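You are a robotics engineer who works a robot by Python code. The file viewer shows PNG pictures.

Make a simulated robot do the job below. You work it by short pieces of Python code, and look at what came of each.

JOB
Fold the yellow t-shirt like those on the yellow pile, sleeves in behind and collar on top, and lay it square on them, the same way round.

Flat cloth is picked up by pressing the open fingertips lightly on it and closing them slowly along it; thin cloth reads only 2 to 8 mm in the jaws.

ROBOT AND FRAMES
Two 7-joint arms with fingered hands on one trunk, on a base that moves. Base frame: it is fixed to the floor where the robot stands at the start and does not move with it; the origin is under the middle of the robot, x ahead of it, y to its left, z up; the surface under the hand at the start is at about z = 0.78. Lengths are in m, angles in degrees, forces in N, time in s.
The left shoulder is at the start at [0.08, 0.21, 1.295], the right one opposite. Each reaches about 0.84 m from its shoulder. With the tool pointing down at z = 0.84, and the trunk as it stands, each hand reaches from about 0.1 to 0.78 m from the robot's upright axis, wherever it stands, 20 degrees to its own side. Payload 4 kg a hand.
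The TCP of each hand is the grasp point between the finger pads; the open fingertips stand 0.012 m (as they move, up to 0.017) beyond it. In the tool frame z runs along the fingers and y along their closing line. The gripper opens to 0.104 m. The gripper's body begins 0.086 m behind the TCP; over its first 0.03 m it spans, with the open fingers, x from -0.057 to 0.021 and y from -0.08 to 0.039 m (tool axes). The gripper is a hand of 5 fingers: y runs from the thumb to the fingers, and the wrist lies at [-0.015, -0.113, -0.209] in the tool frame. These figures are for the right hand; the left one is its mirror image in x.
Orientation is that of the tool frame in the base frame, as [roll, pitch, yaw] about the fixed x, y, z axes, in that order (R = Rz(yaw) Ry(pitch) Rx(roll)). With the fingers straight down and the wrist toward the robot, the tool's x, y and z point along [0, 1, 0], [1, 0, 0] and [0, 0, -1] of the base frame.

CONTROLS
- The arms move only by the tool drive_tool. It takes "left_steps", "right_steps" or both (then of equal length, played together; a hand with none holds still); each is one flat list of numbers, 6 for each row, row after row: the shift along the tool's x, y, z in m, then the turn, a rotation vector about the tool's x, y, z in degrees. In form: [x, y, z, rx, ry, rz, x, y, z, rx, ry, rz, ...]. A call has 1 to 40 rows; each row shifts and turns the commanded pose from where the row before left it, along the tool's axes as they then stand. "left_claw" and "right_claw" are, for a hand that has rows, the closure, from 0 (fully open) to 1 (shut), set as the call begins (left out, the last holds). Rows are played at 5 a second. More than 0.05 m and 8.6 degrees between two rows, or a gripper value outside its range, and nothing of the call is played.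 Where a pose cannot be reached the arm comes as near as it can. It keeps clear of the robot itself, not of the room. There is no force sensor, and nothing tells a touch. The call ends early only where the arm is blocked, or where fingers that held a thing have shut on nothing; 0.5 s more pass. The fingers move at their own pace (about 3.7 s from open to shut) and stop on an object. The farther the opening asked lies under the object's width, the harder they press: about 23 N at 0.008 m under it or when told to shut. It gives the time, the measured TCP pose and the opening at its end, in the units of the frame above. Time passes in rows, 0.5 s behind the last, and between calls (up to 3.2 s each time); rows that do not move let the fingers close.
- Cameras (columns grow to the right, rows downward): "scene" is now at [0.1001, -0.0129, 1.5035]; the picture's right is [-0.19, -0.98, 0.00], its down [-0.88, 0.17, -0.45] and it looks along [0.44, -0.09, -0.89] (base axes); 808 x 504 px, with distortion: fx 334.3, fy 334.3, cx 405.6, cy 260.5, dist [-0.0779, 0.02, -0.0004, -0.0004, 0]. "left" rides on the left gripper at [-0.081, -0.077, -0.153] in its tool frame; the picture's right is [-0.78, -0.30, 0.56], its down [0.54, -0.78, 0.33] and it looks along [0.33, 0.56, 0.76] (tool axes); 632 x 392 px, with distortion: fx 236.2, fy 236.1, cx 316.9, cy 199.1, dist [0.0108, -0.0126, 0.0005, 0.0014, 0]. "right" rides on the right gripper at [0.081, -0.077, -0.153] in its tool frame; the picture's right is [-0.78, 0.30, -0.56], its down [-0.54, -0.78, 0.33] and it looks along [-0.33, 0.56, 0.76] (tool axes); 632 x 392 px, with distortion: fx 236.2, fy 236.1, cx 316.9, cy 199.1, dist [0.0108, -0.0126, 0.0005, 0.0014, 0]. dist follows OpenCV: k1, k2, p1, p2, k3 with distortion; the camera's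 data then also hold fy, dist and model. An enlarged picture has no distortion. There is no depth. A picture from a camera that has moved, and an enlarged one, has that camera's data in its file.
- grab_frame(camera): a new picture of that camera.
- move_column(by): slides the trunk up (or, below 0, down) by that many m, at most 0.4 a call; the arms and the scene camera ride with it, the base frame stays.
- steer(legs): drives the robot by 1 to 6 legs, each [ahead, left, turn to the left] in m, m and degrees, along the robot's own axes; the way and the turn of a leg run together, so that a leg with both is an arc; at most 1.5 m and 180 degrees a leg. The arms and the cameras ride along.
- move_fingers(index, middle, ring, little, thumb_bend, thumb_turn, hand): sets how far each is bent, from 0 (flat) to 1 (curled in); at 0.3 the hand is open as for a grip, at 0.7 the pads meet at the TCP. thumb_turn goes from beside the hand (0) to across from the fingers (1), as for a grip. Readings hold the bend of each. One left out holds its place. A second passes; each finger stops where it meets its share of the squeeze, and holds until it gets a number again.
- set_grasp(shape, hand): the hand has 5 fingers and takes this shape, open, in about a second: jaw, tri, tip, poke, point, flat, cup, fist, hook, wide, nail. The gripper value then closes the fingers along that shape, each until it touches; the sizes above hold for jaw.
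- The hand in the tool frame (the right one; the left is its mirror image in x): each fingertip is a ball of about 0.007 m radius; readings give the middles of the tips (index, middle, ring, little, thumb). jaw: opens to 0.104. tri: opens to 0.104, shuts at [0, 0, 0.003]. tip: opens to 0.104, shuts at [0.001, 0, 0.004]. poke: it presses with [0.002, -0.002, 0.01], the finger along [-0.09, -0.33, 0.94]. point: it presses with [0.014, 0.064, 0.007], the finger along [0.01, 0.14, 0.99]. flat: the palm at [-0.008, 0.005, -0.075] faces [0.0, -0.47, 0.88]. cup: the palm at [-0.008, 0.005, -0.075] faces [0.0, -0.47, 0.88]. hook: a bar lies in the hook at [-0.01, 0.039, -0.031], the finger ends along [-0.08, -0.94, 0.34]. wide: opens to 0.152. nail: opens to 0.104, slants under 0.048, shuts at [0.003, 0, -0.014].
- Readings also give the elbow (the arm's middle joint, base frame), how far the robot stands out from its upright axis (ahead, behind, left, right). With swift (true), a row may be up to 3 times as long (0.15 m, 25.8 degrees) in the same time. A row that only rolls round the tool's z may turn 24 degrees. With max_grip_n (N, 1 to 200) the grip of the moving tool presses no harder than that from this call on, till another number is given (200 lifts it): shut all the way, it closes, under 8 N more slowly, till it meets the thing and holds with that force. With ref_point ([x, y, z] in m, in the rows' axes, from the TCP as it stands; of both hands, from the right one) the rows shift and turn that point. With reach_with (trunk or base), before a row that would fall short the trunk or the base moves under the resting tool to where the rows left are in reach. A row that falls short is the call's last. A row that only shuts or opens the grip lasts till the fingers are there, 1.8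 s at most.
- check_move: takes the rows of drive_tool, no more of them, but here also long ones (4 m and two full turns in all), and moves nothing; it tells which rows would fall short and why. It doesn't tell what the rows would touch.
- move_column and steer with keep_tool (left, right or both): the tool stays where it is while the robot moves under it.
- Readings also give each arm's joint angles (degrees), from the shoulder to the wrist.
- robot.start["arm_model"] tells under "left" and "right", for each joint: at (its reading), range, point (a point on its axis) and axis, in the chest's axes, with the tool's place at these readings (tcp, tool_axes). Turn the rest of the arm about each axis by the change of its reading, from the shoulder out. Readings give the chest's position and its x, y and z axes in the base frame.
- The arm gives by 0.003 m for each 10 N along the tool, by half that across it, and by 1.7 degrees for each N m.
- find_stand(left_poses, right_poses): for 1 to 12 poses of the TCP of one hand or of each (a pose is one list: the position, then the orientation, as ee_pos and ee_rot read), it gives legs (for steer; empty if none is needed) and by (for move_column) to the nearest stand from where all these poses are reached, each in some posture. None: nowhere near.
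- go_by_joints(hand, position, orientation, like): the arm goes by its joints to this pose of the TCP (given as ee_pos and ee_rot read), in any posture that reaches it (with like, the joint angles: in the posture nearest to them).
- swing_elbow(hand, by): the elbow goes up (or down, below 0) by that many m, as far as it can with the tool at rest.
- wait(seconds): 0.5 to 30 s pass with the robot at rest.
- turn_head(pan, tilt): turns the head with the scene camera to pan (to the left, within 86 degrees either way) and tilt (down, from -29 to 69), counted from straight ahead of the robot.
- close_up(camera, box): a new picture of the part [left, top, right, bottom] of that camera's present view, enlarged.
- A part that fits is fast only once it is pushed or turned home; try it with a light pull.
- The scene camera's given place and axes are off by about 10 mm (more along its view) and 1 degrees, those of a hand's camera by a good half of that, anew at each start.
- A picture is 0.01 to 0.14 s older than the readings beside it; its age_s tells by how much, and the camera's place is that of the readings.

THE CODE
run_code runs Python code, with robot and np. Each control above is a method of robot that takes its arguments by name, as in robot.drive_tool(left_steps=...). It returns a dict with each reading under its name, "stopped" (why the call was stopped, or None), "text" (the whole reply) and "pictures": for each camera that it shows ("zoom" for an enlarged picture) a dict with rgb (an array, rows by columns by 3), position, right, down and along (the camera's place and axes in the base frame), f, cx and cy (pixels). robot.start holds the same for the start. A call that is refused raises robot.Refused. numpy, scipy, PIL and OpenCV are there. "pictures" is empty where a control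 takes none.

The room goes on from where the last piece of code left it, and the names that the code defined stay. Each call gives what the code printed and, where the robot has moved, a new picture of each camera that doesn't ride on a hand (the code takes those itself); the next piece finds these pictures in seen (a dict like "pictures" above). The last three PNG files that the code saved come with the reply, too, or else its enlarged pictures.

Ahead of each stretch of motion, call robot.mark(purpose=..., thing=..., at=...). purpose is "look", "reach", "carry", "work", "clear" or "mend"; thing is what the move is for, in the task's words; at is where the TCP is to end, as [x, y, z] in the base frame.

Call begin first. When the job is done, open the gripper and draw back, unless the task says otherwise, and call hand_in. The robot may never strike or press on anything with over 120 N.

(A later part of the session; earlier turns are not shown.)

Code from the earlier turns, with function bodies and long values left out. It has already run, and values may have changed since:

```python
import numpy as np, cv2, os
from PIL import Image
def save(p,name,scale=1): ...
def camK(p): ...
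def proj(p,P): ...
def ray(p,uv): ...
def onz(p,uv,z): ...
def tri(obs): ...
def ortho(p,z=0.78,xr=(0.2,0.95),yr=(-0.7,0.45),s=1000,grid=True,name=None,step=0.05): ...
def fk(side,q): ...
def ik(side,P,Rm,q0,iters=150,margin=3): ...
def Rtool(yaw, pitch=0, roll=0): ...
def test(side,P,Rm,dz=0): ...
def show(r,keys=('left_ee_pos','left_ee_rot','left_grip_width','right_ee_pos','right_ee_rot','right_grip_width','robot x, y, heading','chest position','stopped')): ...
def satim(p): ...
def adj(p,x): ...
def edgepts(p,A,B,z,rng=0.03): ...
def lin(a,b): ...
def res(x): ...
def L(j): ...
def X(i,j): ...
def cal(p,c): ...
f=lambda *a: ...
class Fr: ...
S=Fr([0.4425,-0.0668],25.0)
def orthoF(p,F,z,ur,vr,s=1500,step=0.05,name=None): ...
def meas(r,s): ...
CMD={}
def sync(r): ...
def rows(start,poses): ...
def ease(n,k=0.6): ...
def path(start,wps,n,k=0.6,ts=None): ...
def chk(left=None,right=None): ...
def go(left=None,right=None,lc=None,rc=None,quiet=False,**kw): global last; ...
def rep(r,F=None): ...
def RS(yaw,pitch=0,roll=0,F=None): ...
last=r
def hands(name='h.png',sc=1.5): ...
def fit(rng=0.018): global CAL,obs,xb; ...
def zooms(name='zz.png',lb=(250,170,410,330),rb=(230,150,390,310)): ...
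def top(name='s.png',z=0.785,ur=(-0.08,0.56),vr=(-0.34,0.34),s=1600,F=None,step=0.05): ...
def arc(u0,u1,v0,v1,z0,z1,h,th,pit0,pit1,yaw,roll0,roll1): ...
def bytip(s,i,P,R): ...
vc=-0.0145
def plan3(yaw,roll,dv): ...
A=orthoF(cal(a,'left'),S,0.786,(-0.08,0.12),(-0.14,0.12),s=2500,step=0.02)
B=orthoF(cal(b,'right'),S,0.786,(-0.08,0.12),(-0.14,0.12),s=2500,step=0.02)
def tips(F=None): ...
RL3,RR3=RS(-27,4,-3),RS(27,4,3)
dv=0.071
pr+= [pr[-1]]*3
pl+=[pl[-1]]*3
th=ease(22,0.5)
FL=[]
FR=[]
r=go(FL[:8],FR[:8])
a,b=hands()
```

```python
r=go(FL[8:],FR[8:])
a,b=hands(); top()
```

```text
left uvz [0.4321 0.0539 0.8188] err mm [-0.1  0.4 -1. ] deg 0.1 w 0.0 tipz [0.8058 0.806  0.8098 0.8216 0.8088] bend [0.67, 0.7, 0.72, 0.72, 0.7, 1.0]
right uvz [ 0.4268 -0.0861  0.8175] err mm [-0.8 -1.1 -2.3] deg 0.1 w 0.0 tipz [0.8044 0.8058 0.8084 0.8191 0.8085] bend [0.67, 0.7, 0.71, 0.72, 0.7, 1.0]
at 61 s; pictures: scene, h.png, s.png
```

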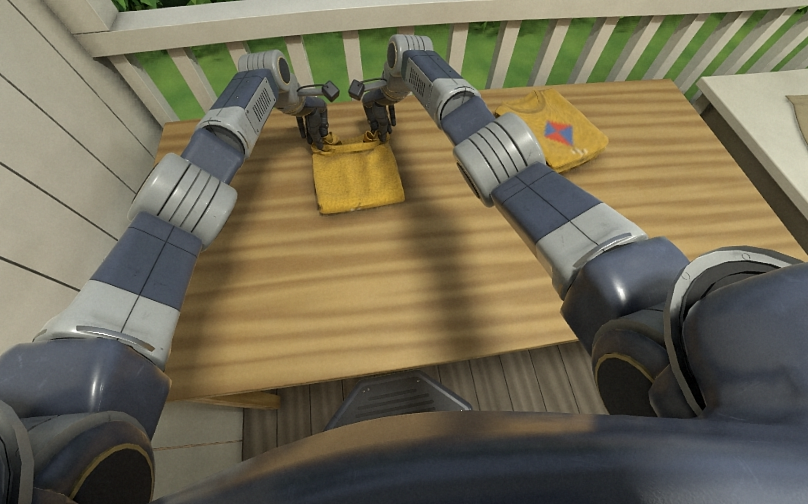

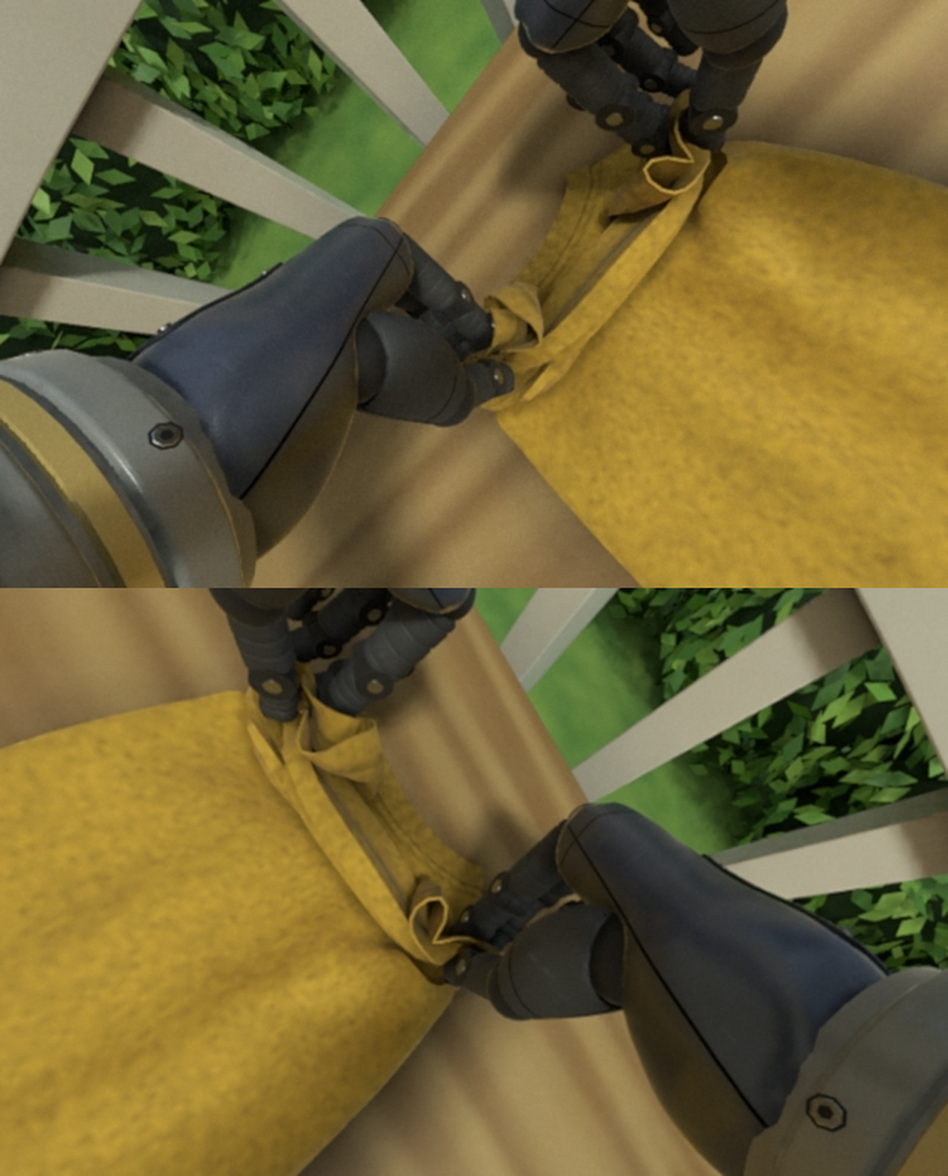

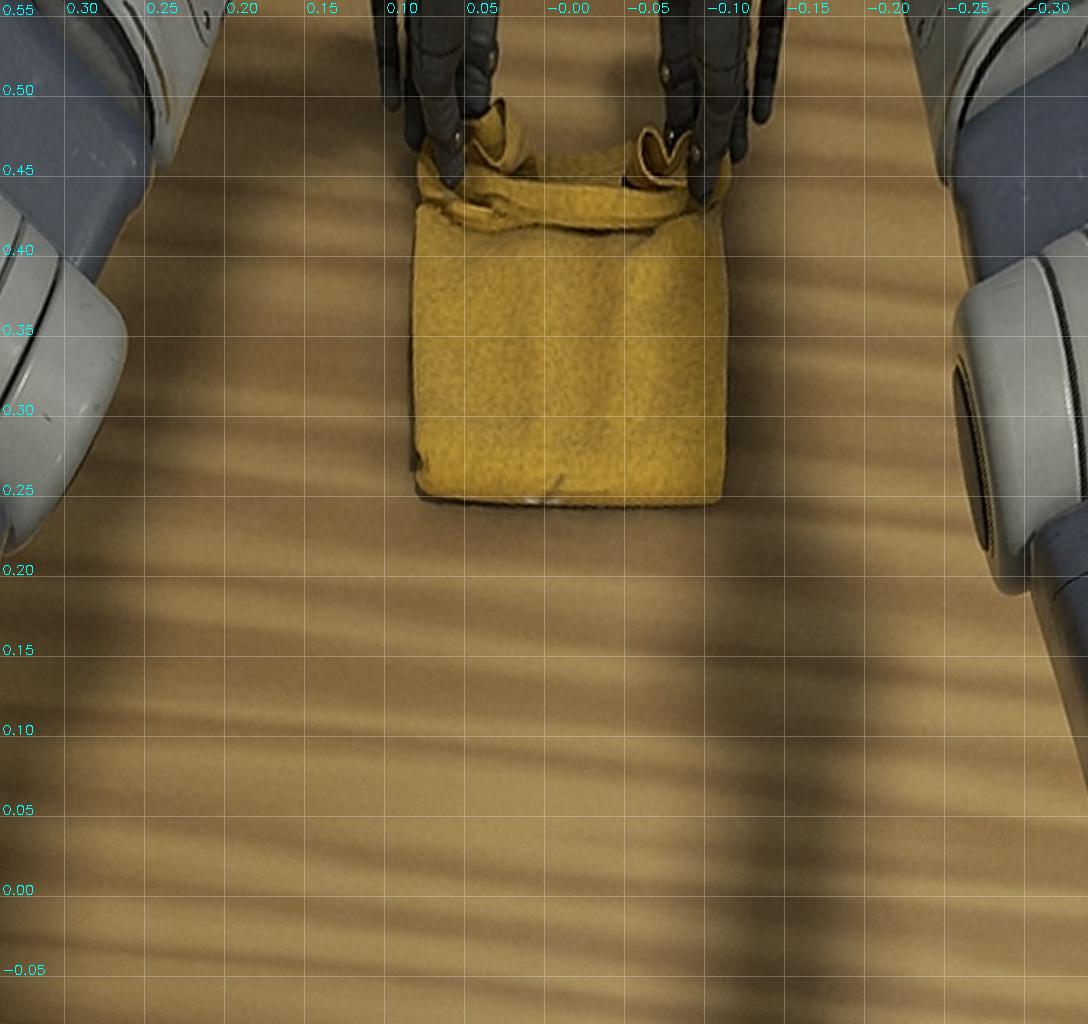

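```python
robot.mark(purpose='clear',thing='hem of the yellow t-shirt',at=list(S(0.425,vc-0.071,0.823)))
pl=path(CMD['left'],[(S(0.427,vc+0.066,0.823),RS(-24,2,-3))],7,k=0); pr=path(CMD['right'],[(S(0.424,vc-0.069,0.824),RS(24,2,3))],7,k=0)
r=go(pl,pr,lc=0.6,rc=0.6); tips()
zooms(lb=(250,60,500,330),rb=(130,60,380,330)); top(z=0.795,ur=(0.18,0.56),vr=(-0.2,0.2),s=2500)
```

```text
left uvz [0.4264 0.0519 0.8215] err mm [-0.7  0.1 -1.5] deg 0.2 w 0.0427 tipz [0.8123 0.8109 0.8131 0.8253 0.81  ] bend [0.54, 0.54, 0.54, 0.54, 0.53, 1.0]
right uvz [ 0.4227 -0.0836  0.8223] err mm [-1.2 -0.6 -1.7] deg 0.3 w 0.0418 tipz [0.8131 0.8117 0.8134 0.8254 0.8116] bend [0.54, 0.54, 0.54, 0.54, 0.54, 1.0]
left [[0.45, 0.035, 0.819], [0.457, 0.05, 0.818], [0.464, 0.066, 0.82], [0.473, 0.08, 0.832], [0.4, 0.064, 0.817]]
right [[0.446, -0.067, 0.82], [0.453, -0.082, 0.819], [0.459, -0.097, 0.82], [0.467, -0.111, 0.832], [0.397, -0.095, 0.819]]
at 64 s; pictures: scene, zz.png, s.png
```

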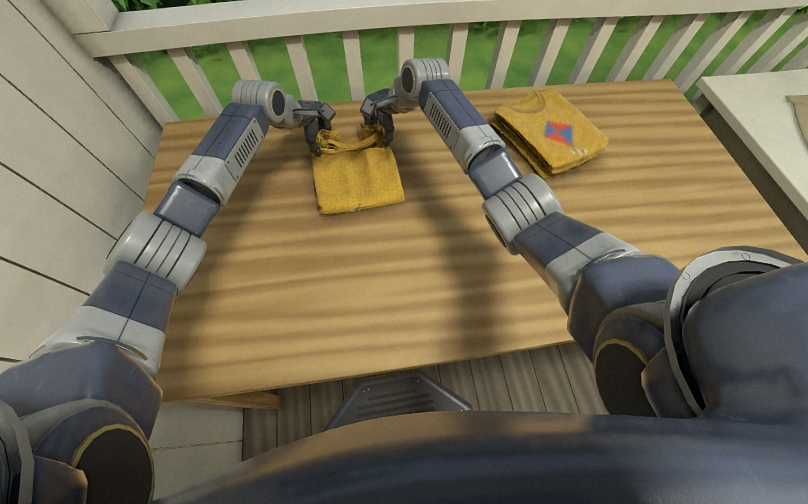

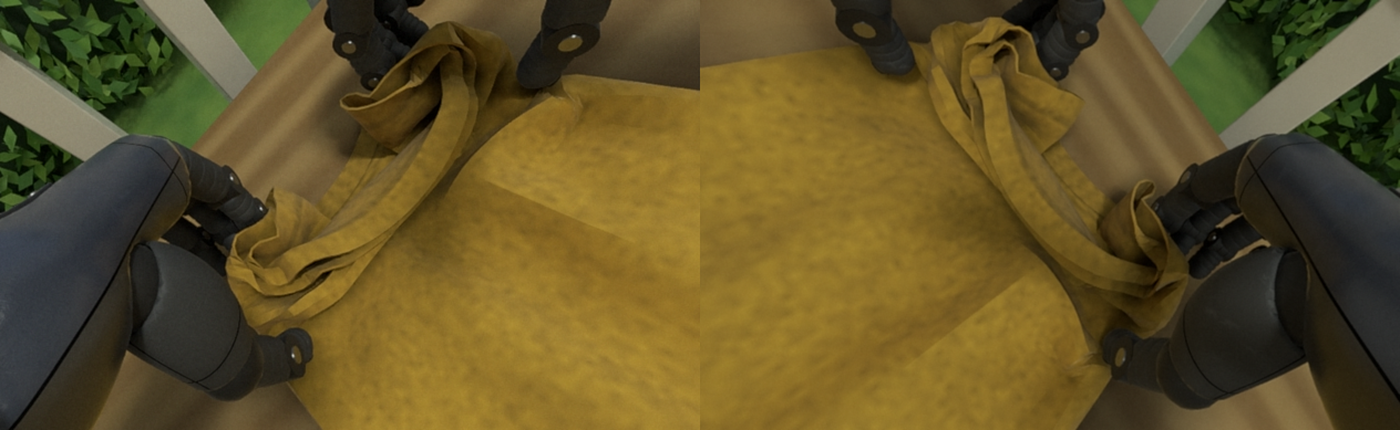

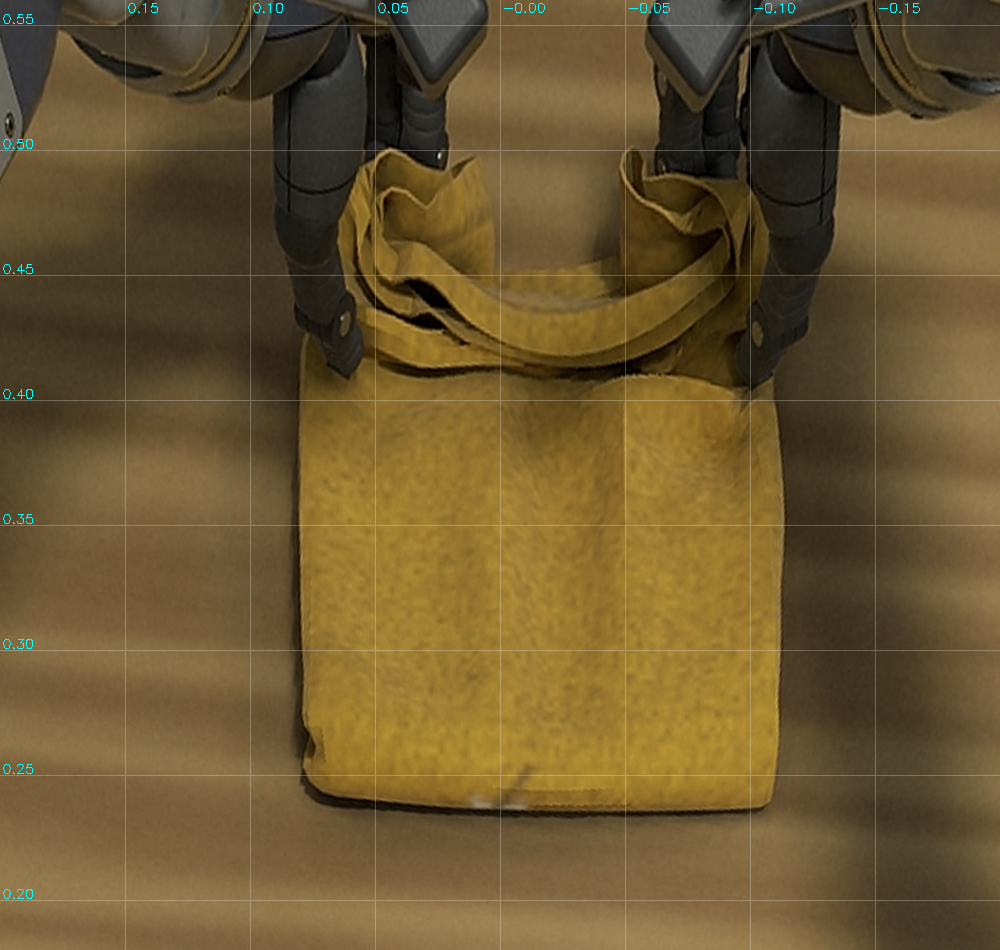

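```python
wl=[bytip('left',4,S(0.405,0.058,0.806),RS(-22,12,-3)),bytip('left',4,S(0.44,0.055,0.802),RS(-22,18,-3)),bytip('left',4,S(0.472,0.055,0.801),RS(-22,20,-3)),bytip('left',4,S(0.475,0.06,0.85),RS(-22,20,-3))]
wr=[bytip('right',4,S(0.403,-0.090,0.807),RS(22,12,3)),bytip('right',4,S(0.438,-0.087,0.803),RS(22,18,3)),bytip('right',4,S(0.470,-0.087,0.802),RS(22,20,3)),bytip('right',4,S(0.472,-0.092,0.85),RS(22,20,3))]
ts=[0,0.2,0.48,0.76,1]
pl=path(CMD['left'],wl,14,k=0.2,ts=ts); pr=path(CMD['right'],wr,14,k=0.2,ts=ts)
robot.mark(purpose='work',thing='smooth the hem of the yellow t-shirt',at=list(pr[-1][0]))
c=chk(pl,pr)
if 'every row is in reach' in c['text']:
    r=go(pl,pr); zooms(lb=(250,60,600,390),rb=(30,60,380,390)); top(z=0.795,ur=(0.18,0.56),vr=(-0.2,0.2),s=2500)
```

```text
left max step 0.018 3.6
right max step 0.018 3.6
every row is in reach
left fingertips at the last pose, as now bent (base frame): [[0.902, 0.186, 0.877], [0.901, 0.202, 0.876], [0.899, 0.219, 0.879], [0.897, 0.234, 0.89], [0.848, 0.188, 0.858]]
right fingertips at the last pose, as now bent (base frame): [[0.941, 0.092, 0.875], [0.953, 0.081, 0.874], [0.965, 0.069, 0.876], [0.975, 0.056, 0.888], [0.908, 0.049, 0.856]]
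left uvz [0.4993 0.0501 0.8704] err mm [-0.3  0.3 -1.4] deg 0.3 w 0.0427 tipz [0.8699 0.8686 0.8711 0.8835 0.8502] bend [0.54, 0.54, 0.54, 0.54, 0.53, 1.0]
right uvz [ 0.495  -0.0824  0.8683] err mm [-1.  -0.5 -2.5] deg 0.2 w 0.0418 tipz [0.8677 0.8666 0.8681 0.8802 0.849 ] bend [0.54, 0.54, 0.54, 0.54, 0.54, 1.0]
at 67 s; pictures: scene, zz.png, s.png
```

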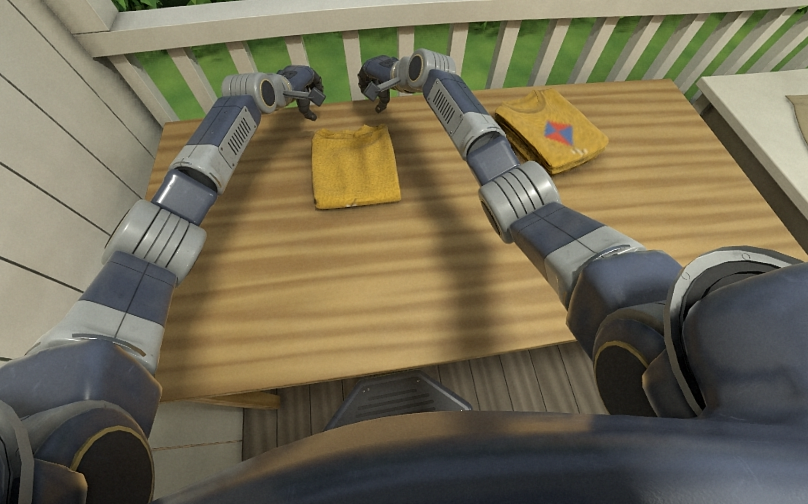

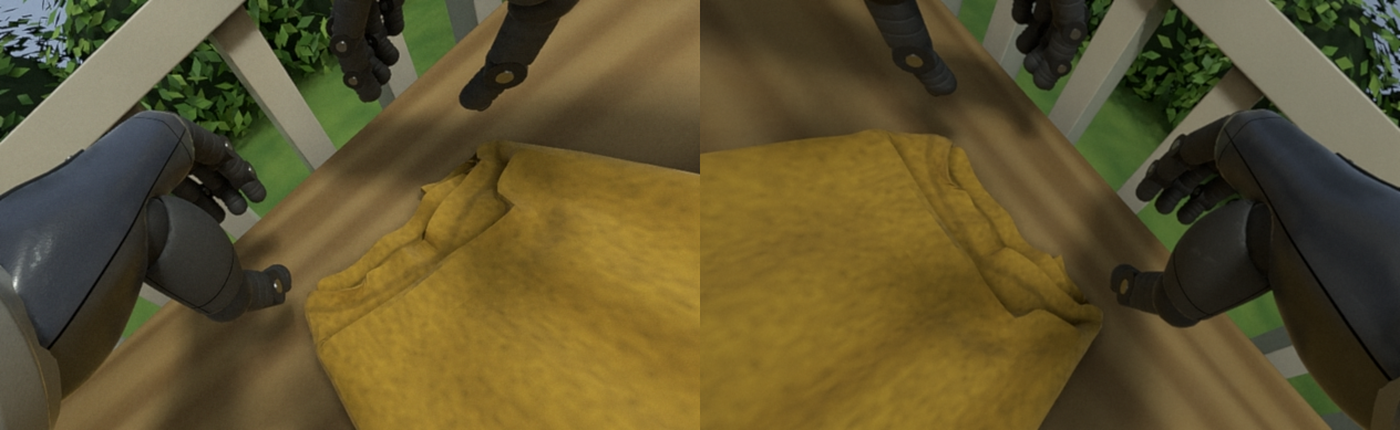

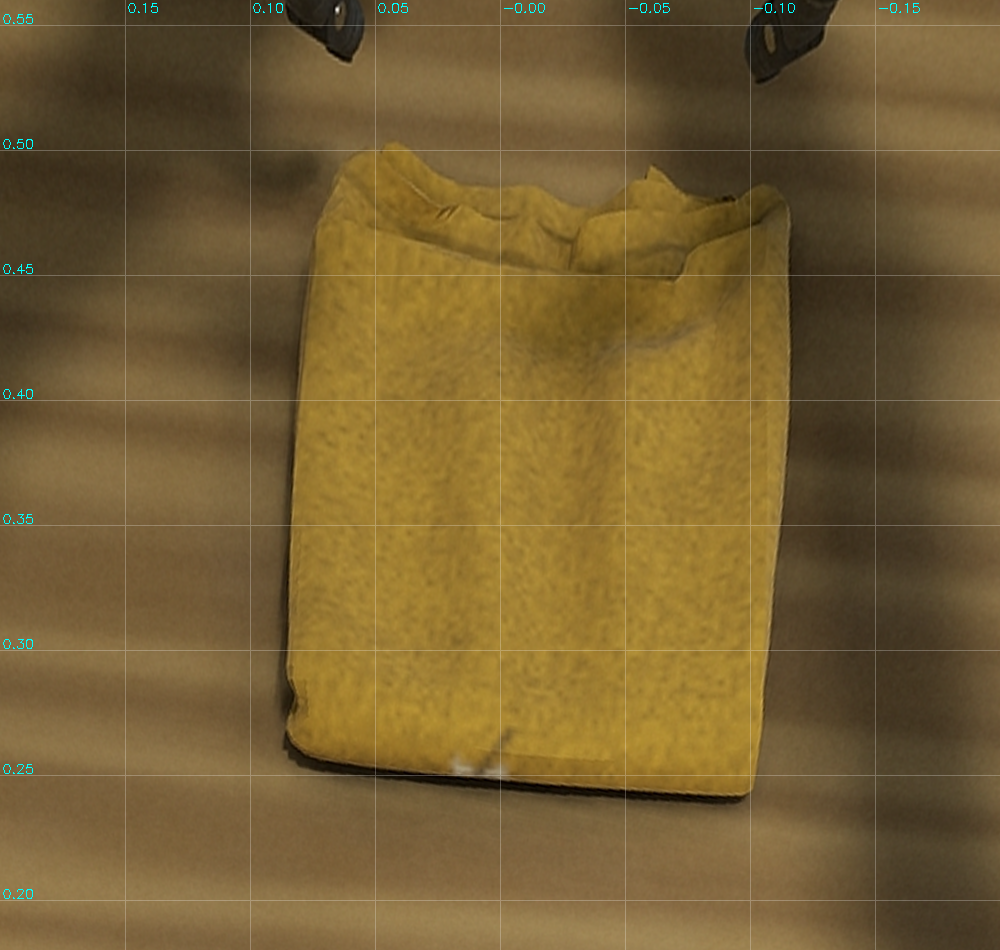

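```python
za=robot.close_up(camera='left',box=[385,160,530,330])['pictures']['zoom']; save(za,'za.png',2.2)
zb=robot.close_up(camera='right',box=[100,155,250,325])['pictures']['zoom']; save(zb,'zb.png',2.2)
zc_=robot.close_up(camera='scene',box=[300,115,410,185])['pictures']['zoom']; save(zc_,'zc.png',1.6)
```

```text
at 67 s; pictures: za.png, zb.png, zc.png
```

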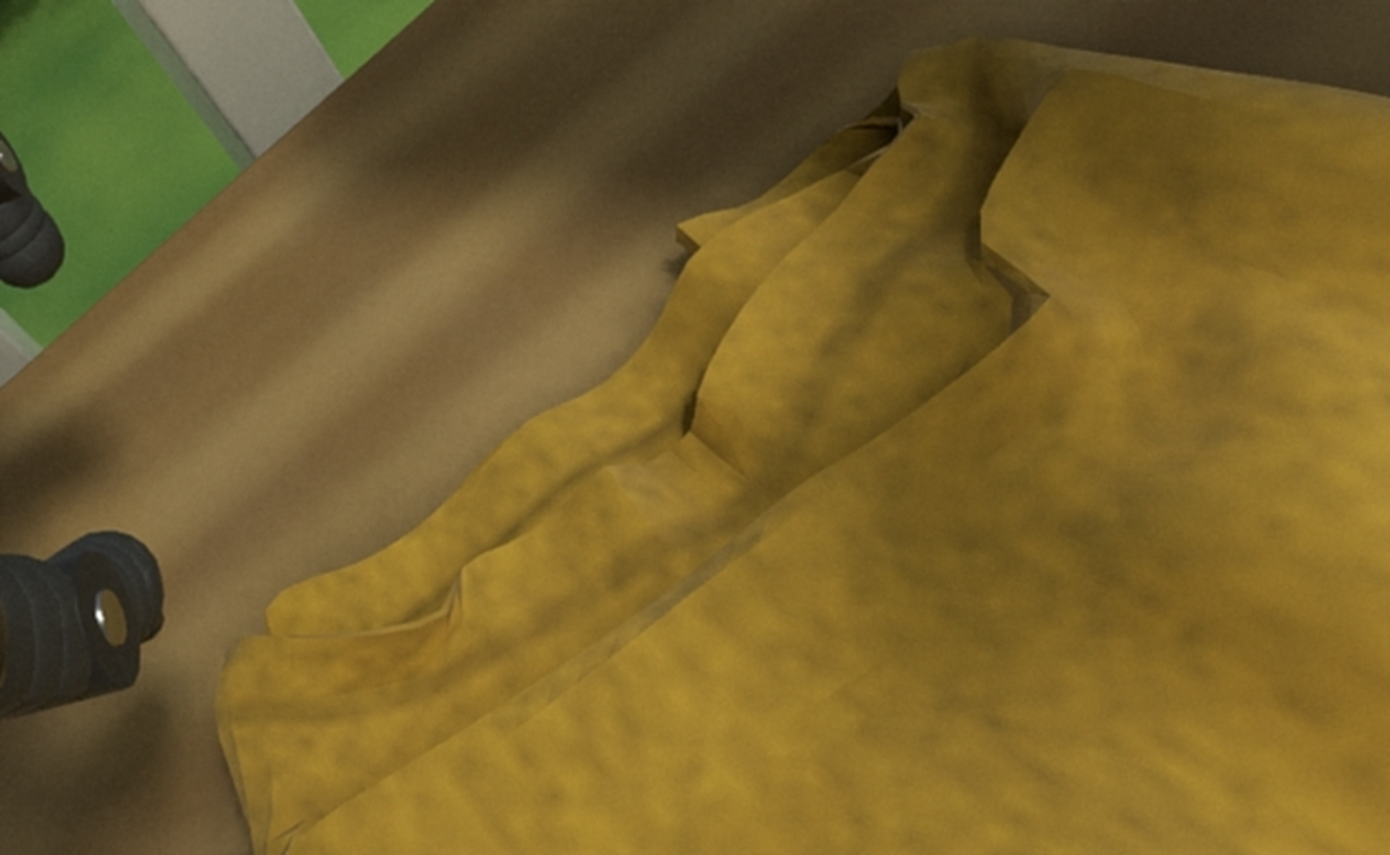

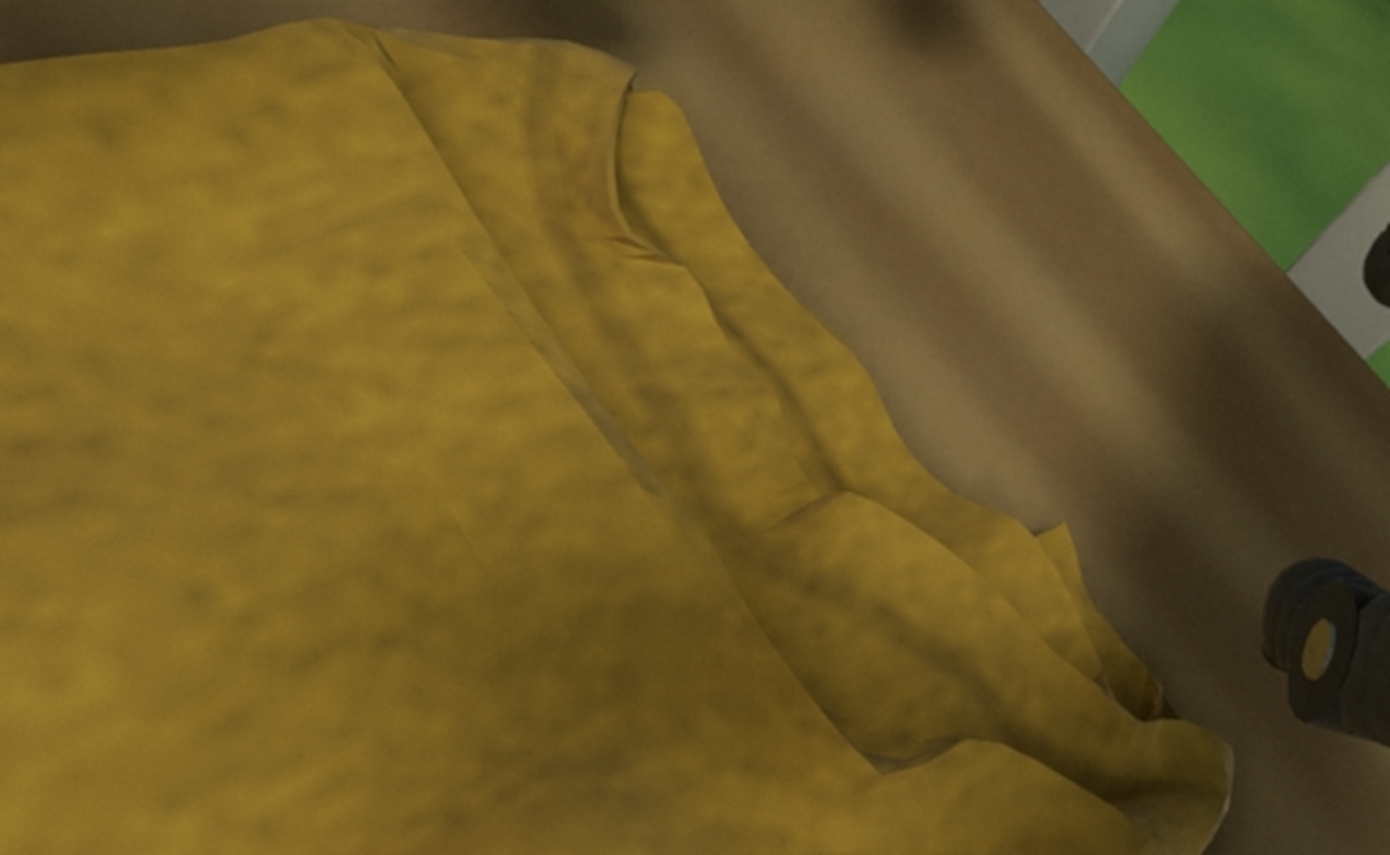

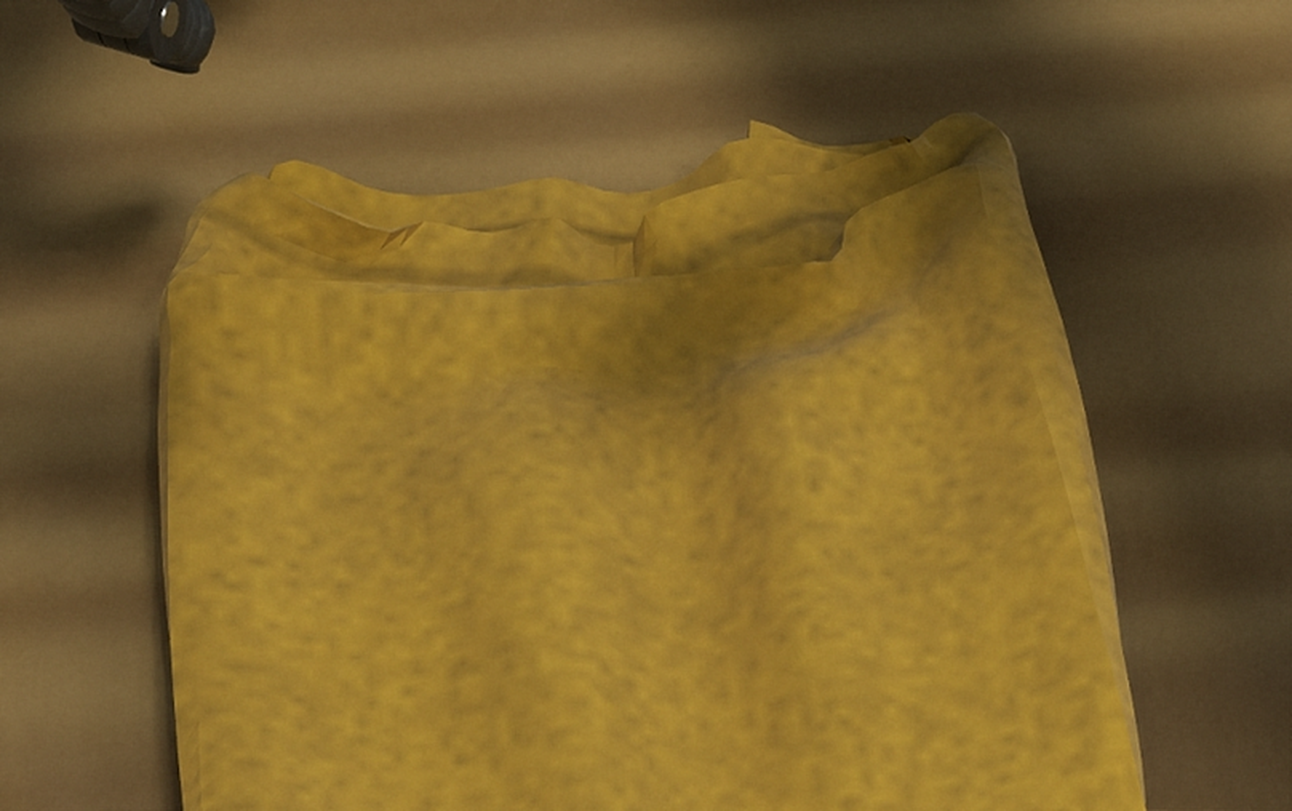

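```python
def turnpath(y0,y1,c0,c1,z,r0,r1,n):
    out=[]
    for t in ease(n,0.35):
        tt=min(1,t*1.25); c=np.array(c0)+(np.array(c1)-c0)*(3*tt**2-2*tt**3)
        out.append((S(c[0],c[1],z),RS(y0+(y1-y0)*t,1,r0+(r1-r0)*min(1,t*2.5))))
    return out
for y0,r0 in ((100,-12),(110,-15)):
    Rs=RS(y0,1,r0)
    pr=path(CMD['right'],[(S(0.42,-0.04,0.87),RS(70,8,-8)),(S(0.362,-0.014,0.84),Rs),(S(0.36,-0.014,0.803),Rs)],14,k=0.4,ts=[0,0.45,0.8,1])
    T=turnpath(y0,y0-162,(0.36,-0.014),(0.22,-0.09),0.803,r0,0,26)
    print(y0); chk(None,pr+T)
```

```text
100
right max step 0.021 8.9
every row is in reach
right fingertips at the last pose, as now bent (base frame): [[0.705, -0.068, 0.798], [0.695, -0.081, 0.798], [0.684, -0.095, 0.801], [0.677, -0.108, 0.814], [0.656, -0.038, 0.798]]
110
right max step 0.021 9.9
every row is in reach
right fingertips at the last pose, as now bent (base frame): [[0.707, -0.063, 0.797], [0.699, -0.078, 0.797], [0.691, -0.094, 0.8], [0.686, -0.108, 0.814], [0.653, -0.043, 0.798]]
at 67 s; pictures: scene
```

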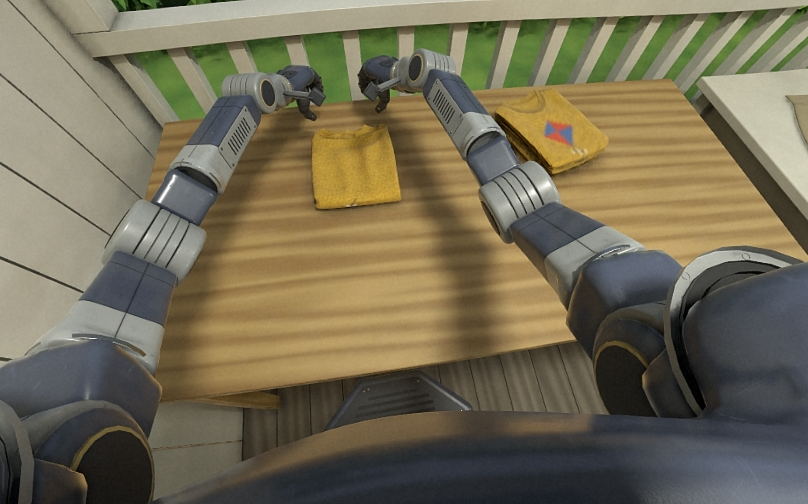

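```python
Rs=RS(100,1,-11)
pr=path(CMD['right'],[(S(0.43,-0.05,0.87),RS(65,9,-6)),(S(0.363,-0.014,0.84),Rs),(S(0.36,-0.014,0.806),Rs)],19,k=0.4,ts=[0,0.4,0.78,1])
pl=path(CMD['left'],[(S(0.45,0.17,0.89),RS(-22,10,-3)),(S(0.38,0.22,0.90),RS(-15,0,-3))],19,k=0.3,ts=[0,0.45,1])
robot.mark(purpose='reach',thing='folded yellow t-shirt',at=list(pr[-1][0]))
c=chk(pl,pr)
if 'every row is in reach' in c['text']:
    r=go(pl,pr,rc=0.0); tips(); a,b=hands()
```

```text
left max step 0.017 1.3
right max step 0.017 6.5
every row is in reach
left fingertips at the last pose, as now bent (base frame): [[0.722, 0.293, 0.895], [0.719, 0.309, 0.894], [0.716, 0.326, 0.897], [0.716, 0.341, 0.908], [0.665, 0.288, 0.896]]
right fingertips at the last pose, as now bent (base frame): [[0.754, 0.092, 0.8], [0.767, 0.102, 0.803], [0.781, 0.111, 0.809], [0.79, 0.119, 0.825], [0.791, 0.049, 0.801]]
left uvz [0.3799 0.2202 0.8987] err mm [-0.1  0.1 -1.3] deg 0.1 w 0.0427 tipz [0.8884 0.8871 0.8894 0.9016 0.8883] bend [0.54, 0.54, 0.54, 0.54, 0.53, 1.0]
right uvz [ 0.3587 -0.0142  0.8042] err mm [-1.1 -0.8 -1.8] deg 0.3 w 0.095 tipz [0.7948 0.7961 0.8039 0.824  0.7959] bend [0.31, 0.3, 0.3, 0.32, 0.35, 0.97]
left [[0.406, 0.207, 0.895], [0.41, 0.223, 0.894], [0.415, 0.24, 0.896], [0.422, 0.254, 0.909], [0.352, 0.228, 0.895]]
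right [[0.343, 0.043, 0.802], [0.36, 0.045, 0.803], [0.376, 0.048, 0.811], [0.387, 0.046, 0.831], [0.369, -0.074, 0.803]]
at 72 s; pictures: scene, h.png
```

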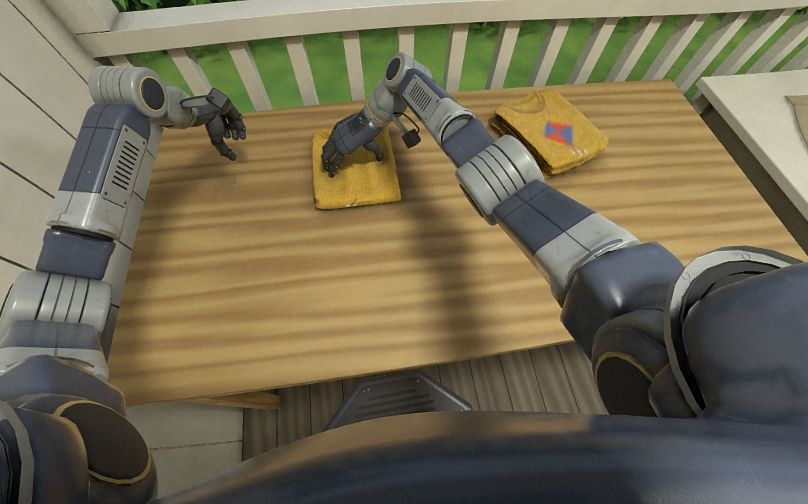

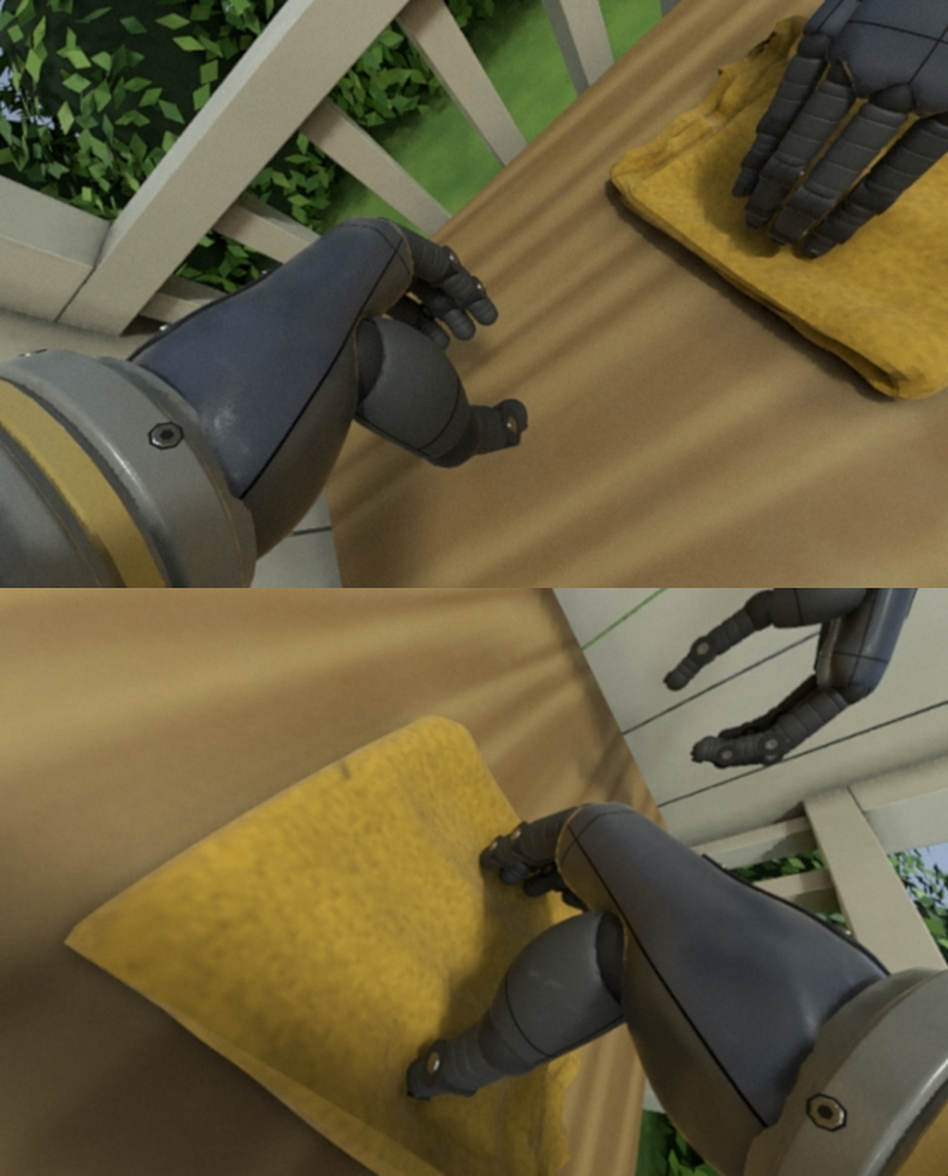

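```python
T=turnpath(100,-62,(0.36,-0.014),(0.22,-0.09),0.8025,-11,0,27)
robot.mark(purpose='work',thing='turn the folded yellow t-shirt round on the table',at=list(T[-1][0]))
r=go(None,[(S(0.36,-0.014,0.803),Rs)]+T[:7]); a,b=hands(); top(z=0.795,ur=(0.12,0.56),vr=(-0.24,0.2),s=2200)
```

```text
left uvz [0.3796 0.2203 0.8986] err mm [-0.5  0.1 -1.4] deg 0.1 w 0.0427 tipz [0.8883 0.887  0.8893 0.9015 0.8882] bend [0.54, 0.54, 0.54, 0.54, 0.53, 1.0]
right uvz [ 0.3315 -0.0283  0.8019] err mm [-1.2  0.  -0.6] deg 0.1 w 0.0941 tipz [0.7918 0.7928 0.7988 0.8171 0.7918] bend [0.34, 0.3, 0.3, 0.32, 0.36, 0.97]
at 76 s; pictures: scene, h.png, s.png
```

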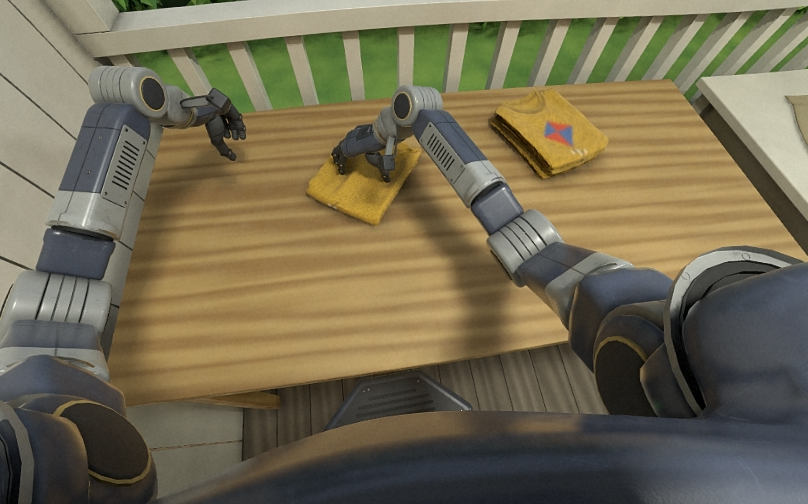

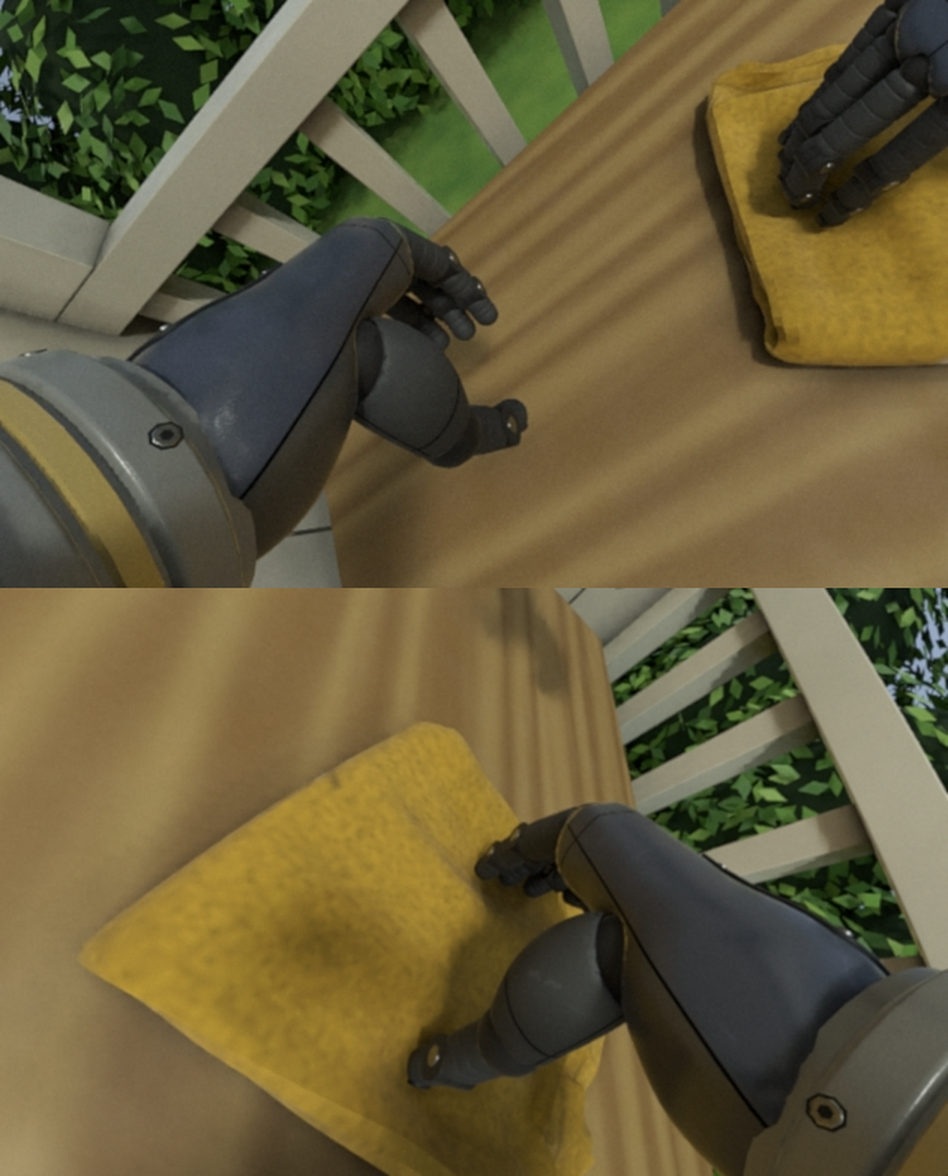

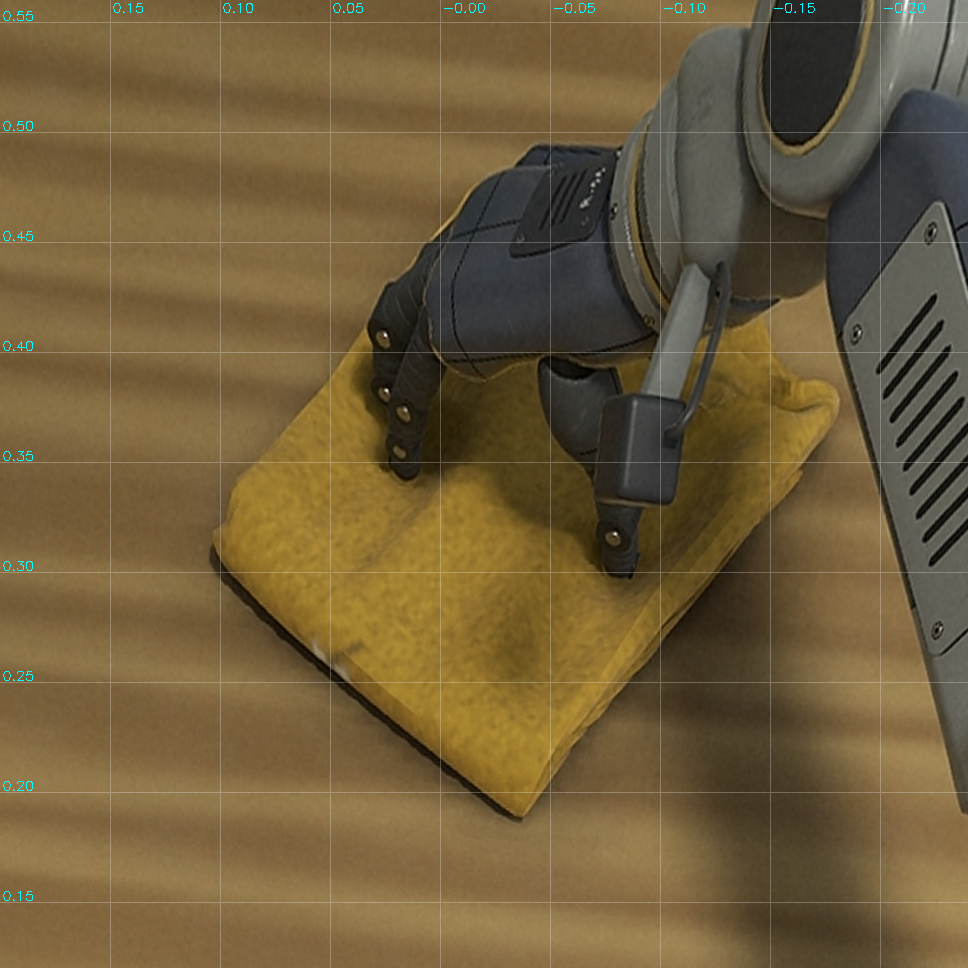

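```python
T2=[(p-[0,0,0.0007*min(1,(i+1)/8)],R) for i,(p,R) in enumerate(T[7:])]
c=chk(None,T2)
r=go(None,T2); a,b=hands(); top(z=0.795,ur=(0.02,0.46),vr=(-0.32,0.12),s=2200)
```

```text
right max step 0.013 7.0
every row is in reach
right fingertips at the last pose, as now bent (base frame): [[0.731, -0.087, 0.799], [0.72, -0.1, 0.797], [0.709, -0.114, 0.801], [0.698, -0.124, 0.819], [0.635, -0.021, 0.798]]
left uvz [0.3797 0.2201 0.8987] err mm [-0.3 -0.1 -1.3] deg 0.1 w 0.0427 tipz [0.8884 0.8871 0.8894 0.9016 0.8883] bend [0.54, 0.54, 0.54, 0.54, 0.53, 1.0]
right uvz [ 0.2184 -0.0898  0.8011] err mm [-1.5 -0.5 -0.7] deg 0.3 w 0.0901 tipz [0.7929 0.7912 0.7959 0.8129 0.7924] bend [0.31, 0.3, 0.3, 0.32, 0.38, 0.97]
at 85 s; pictures: scene, h.png, s.png
```

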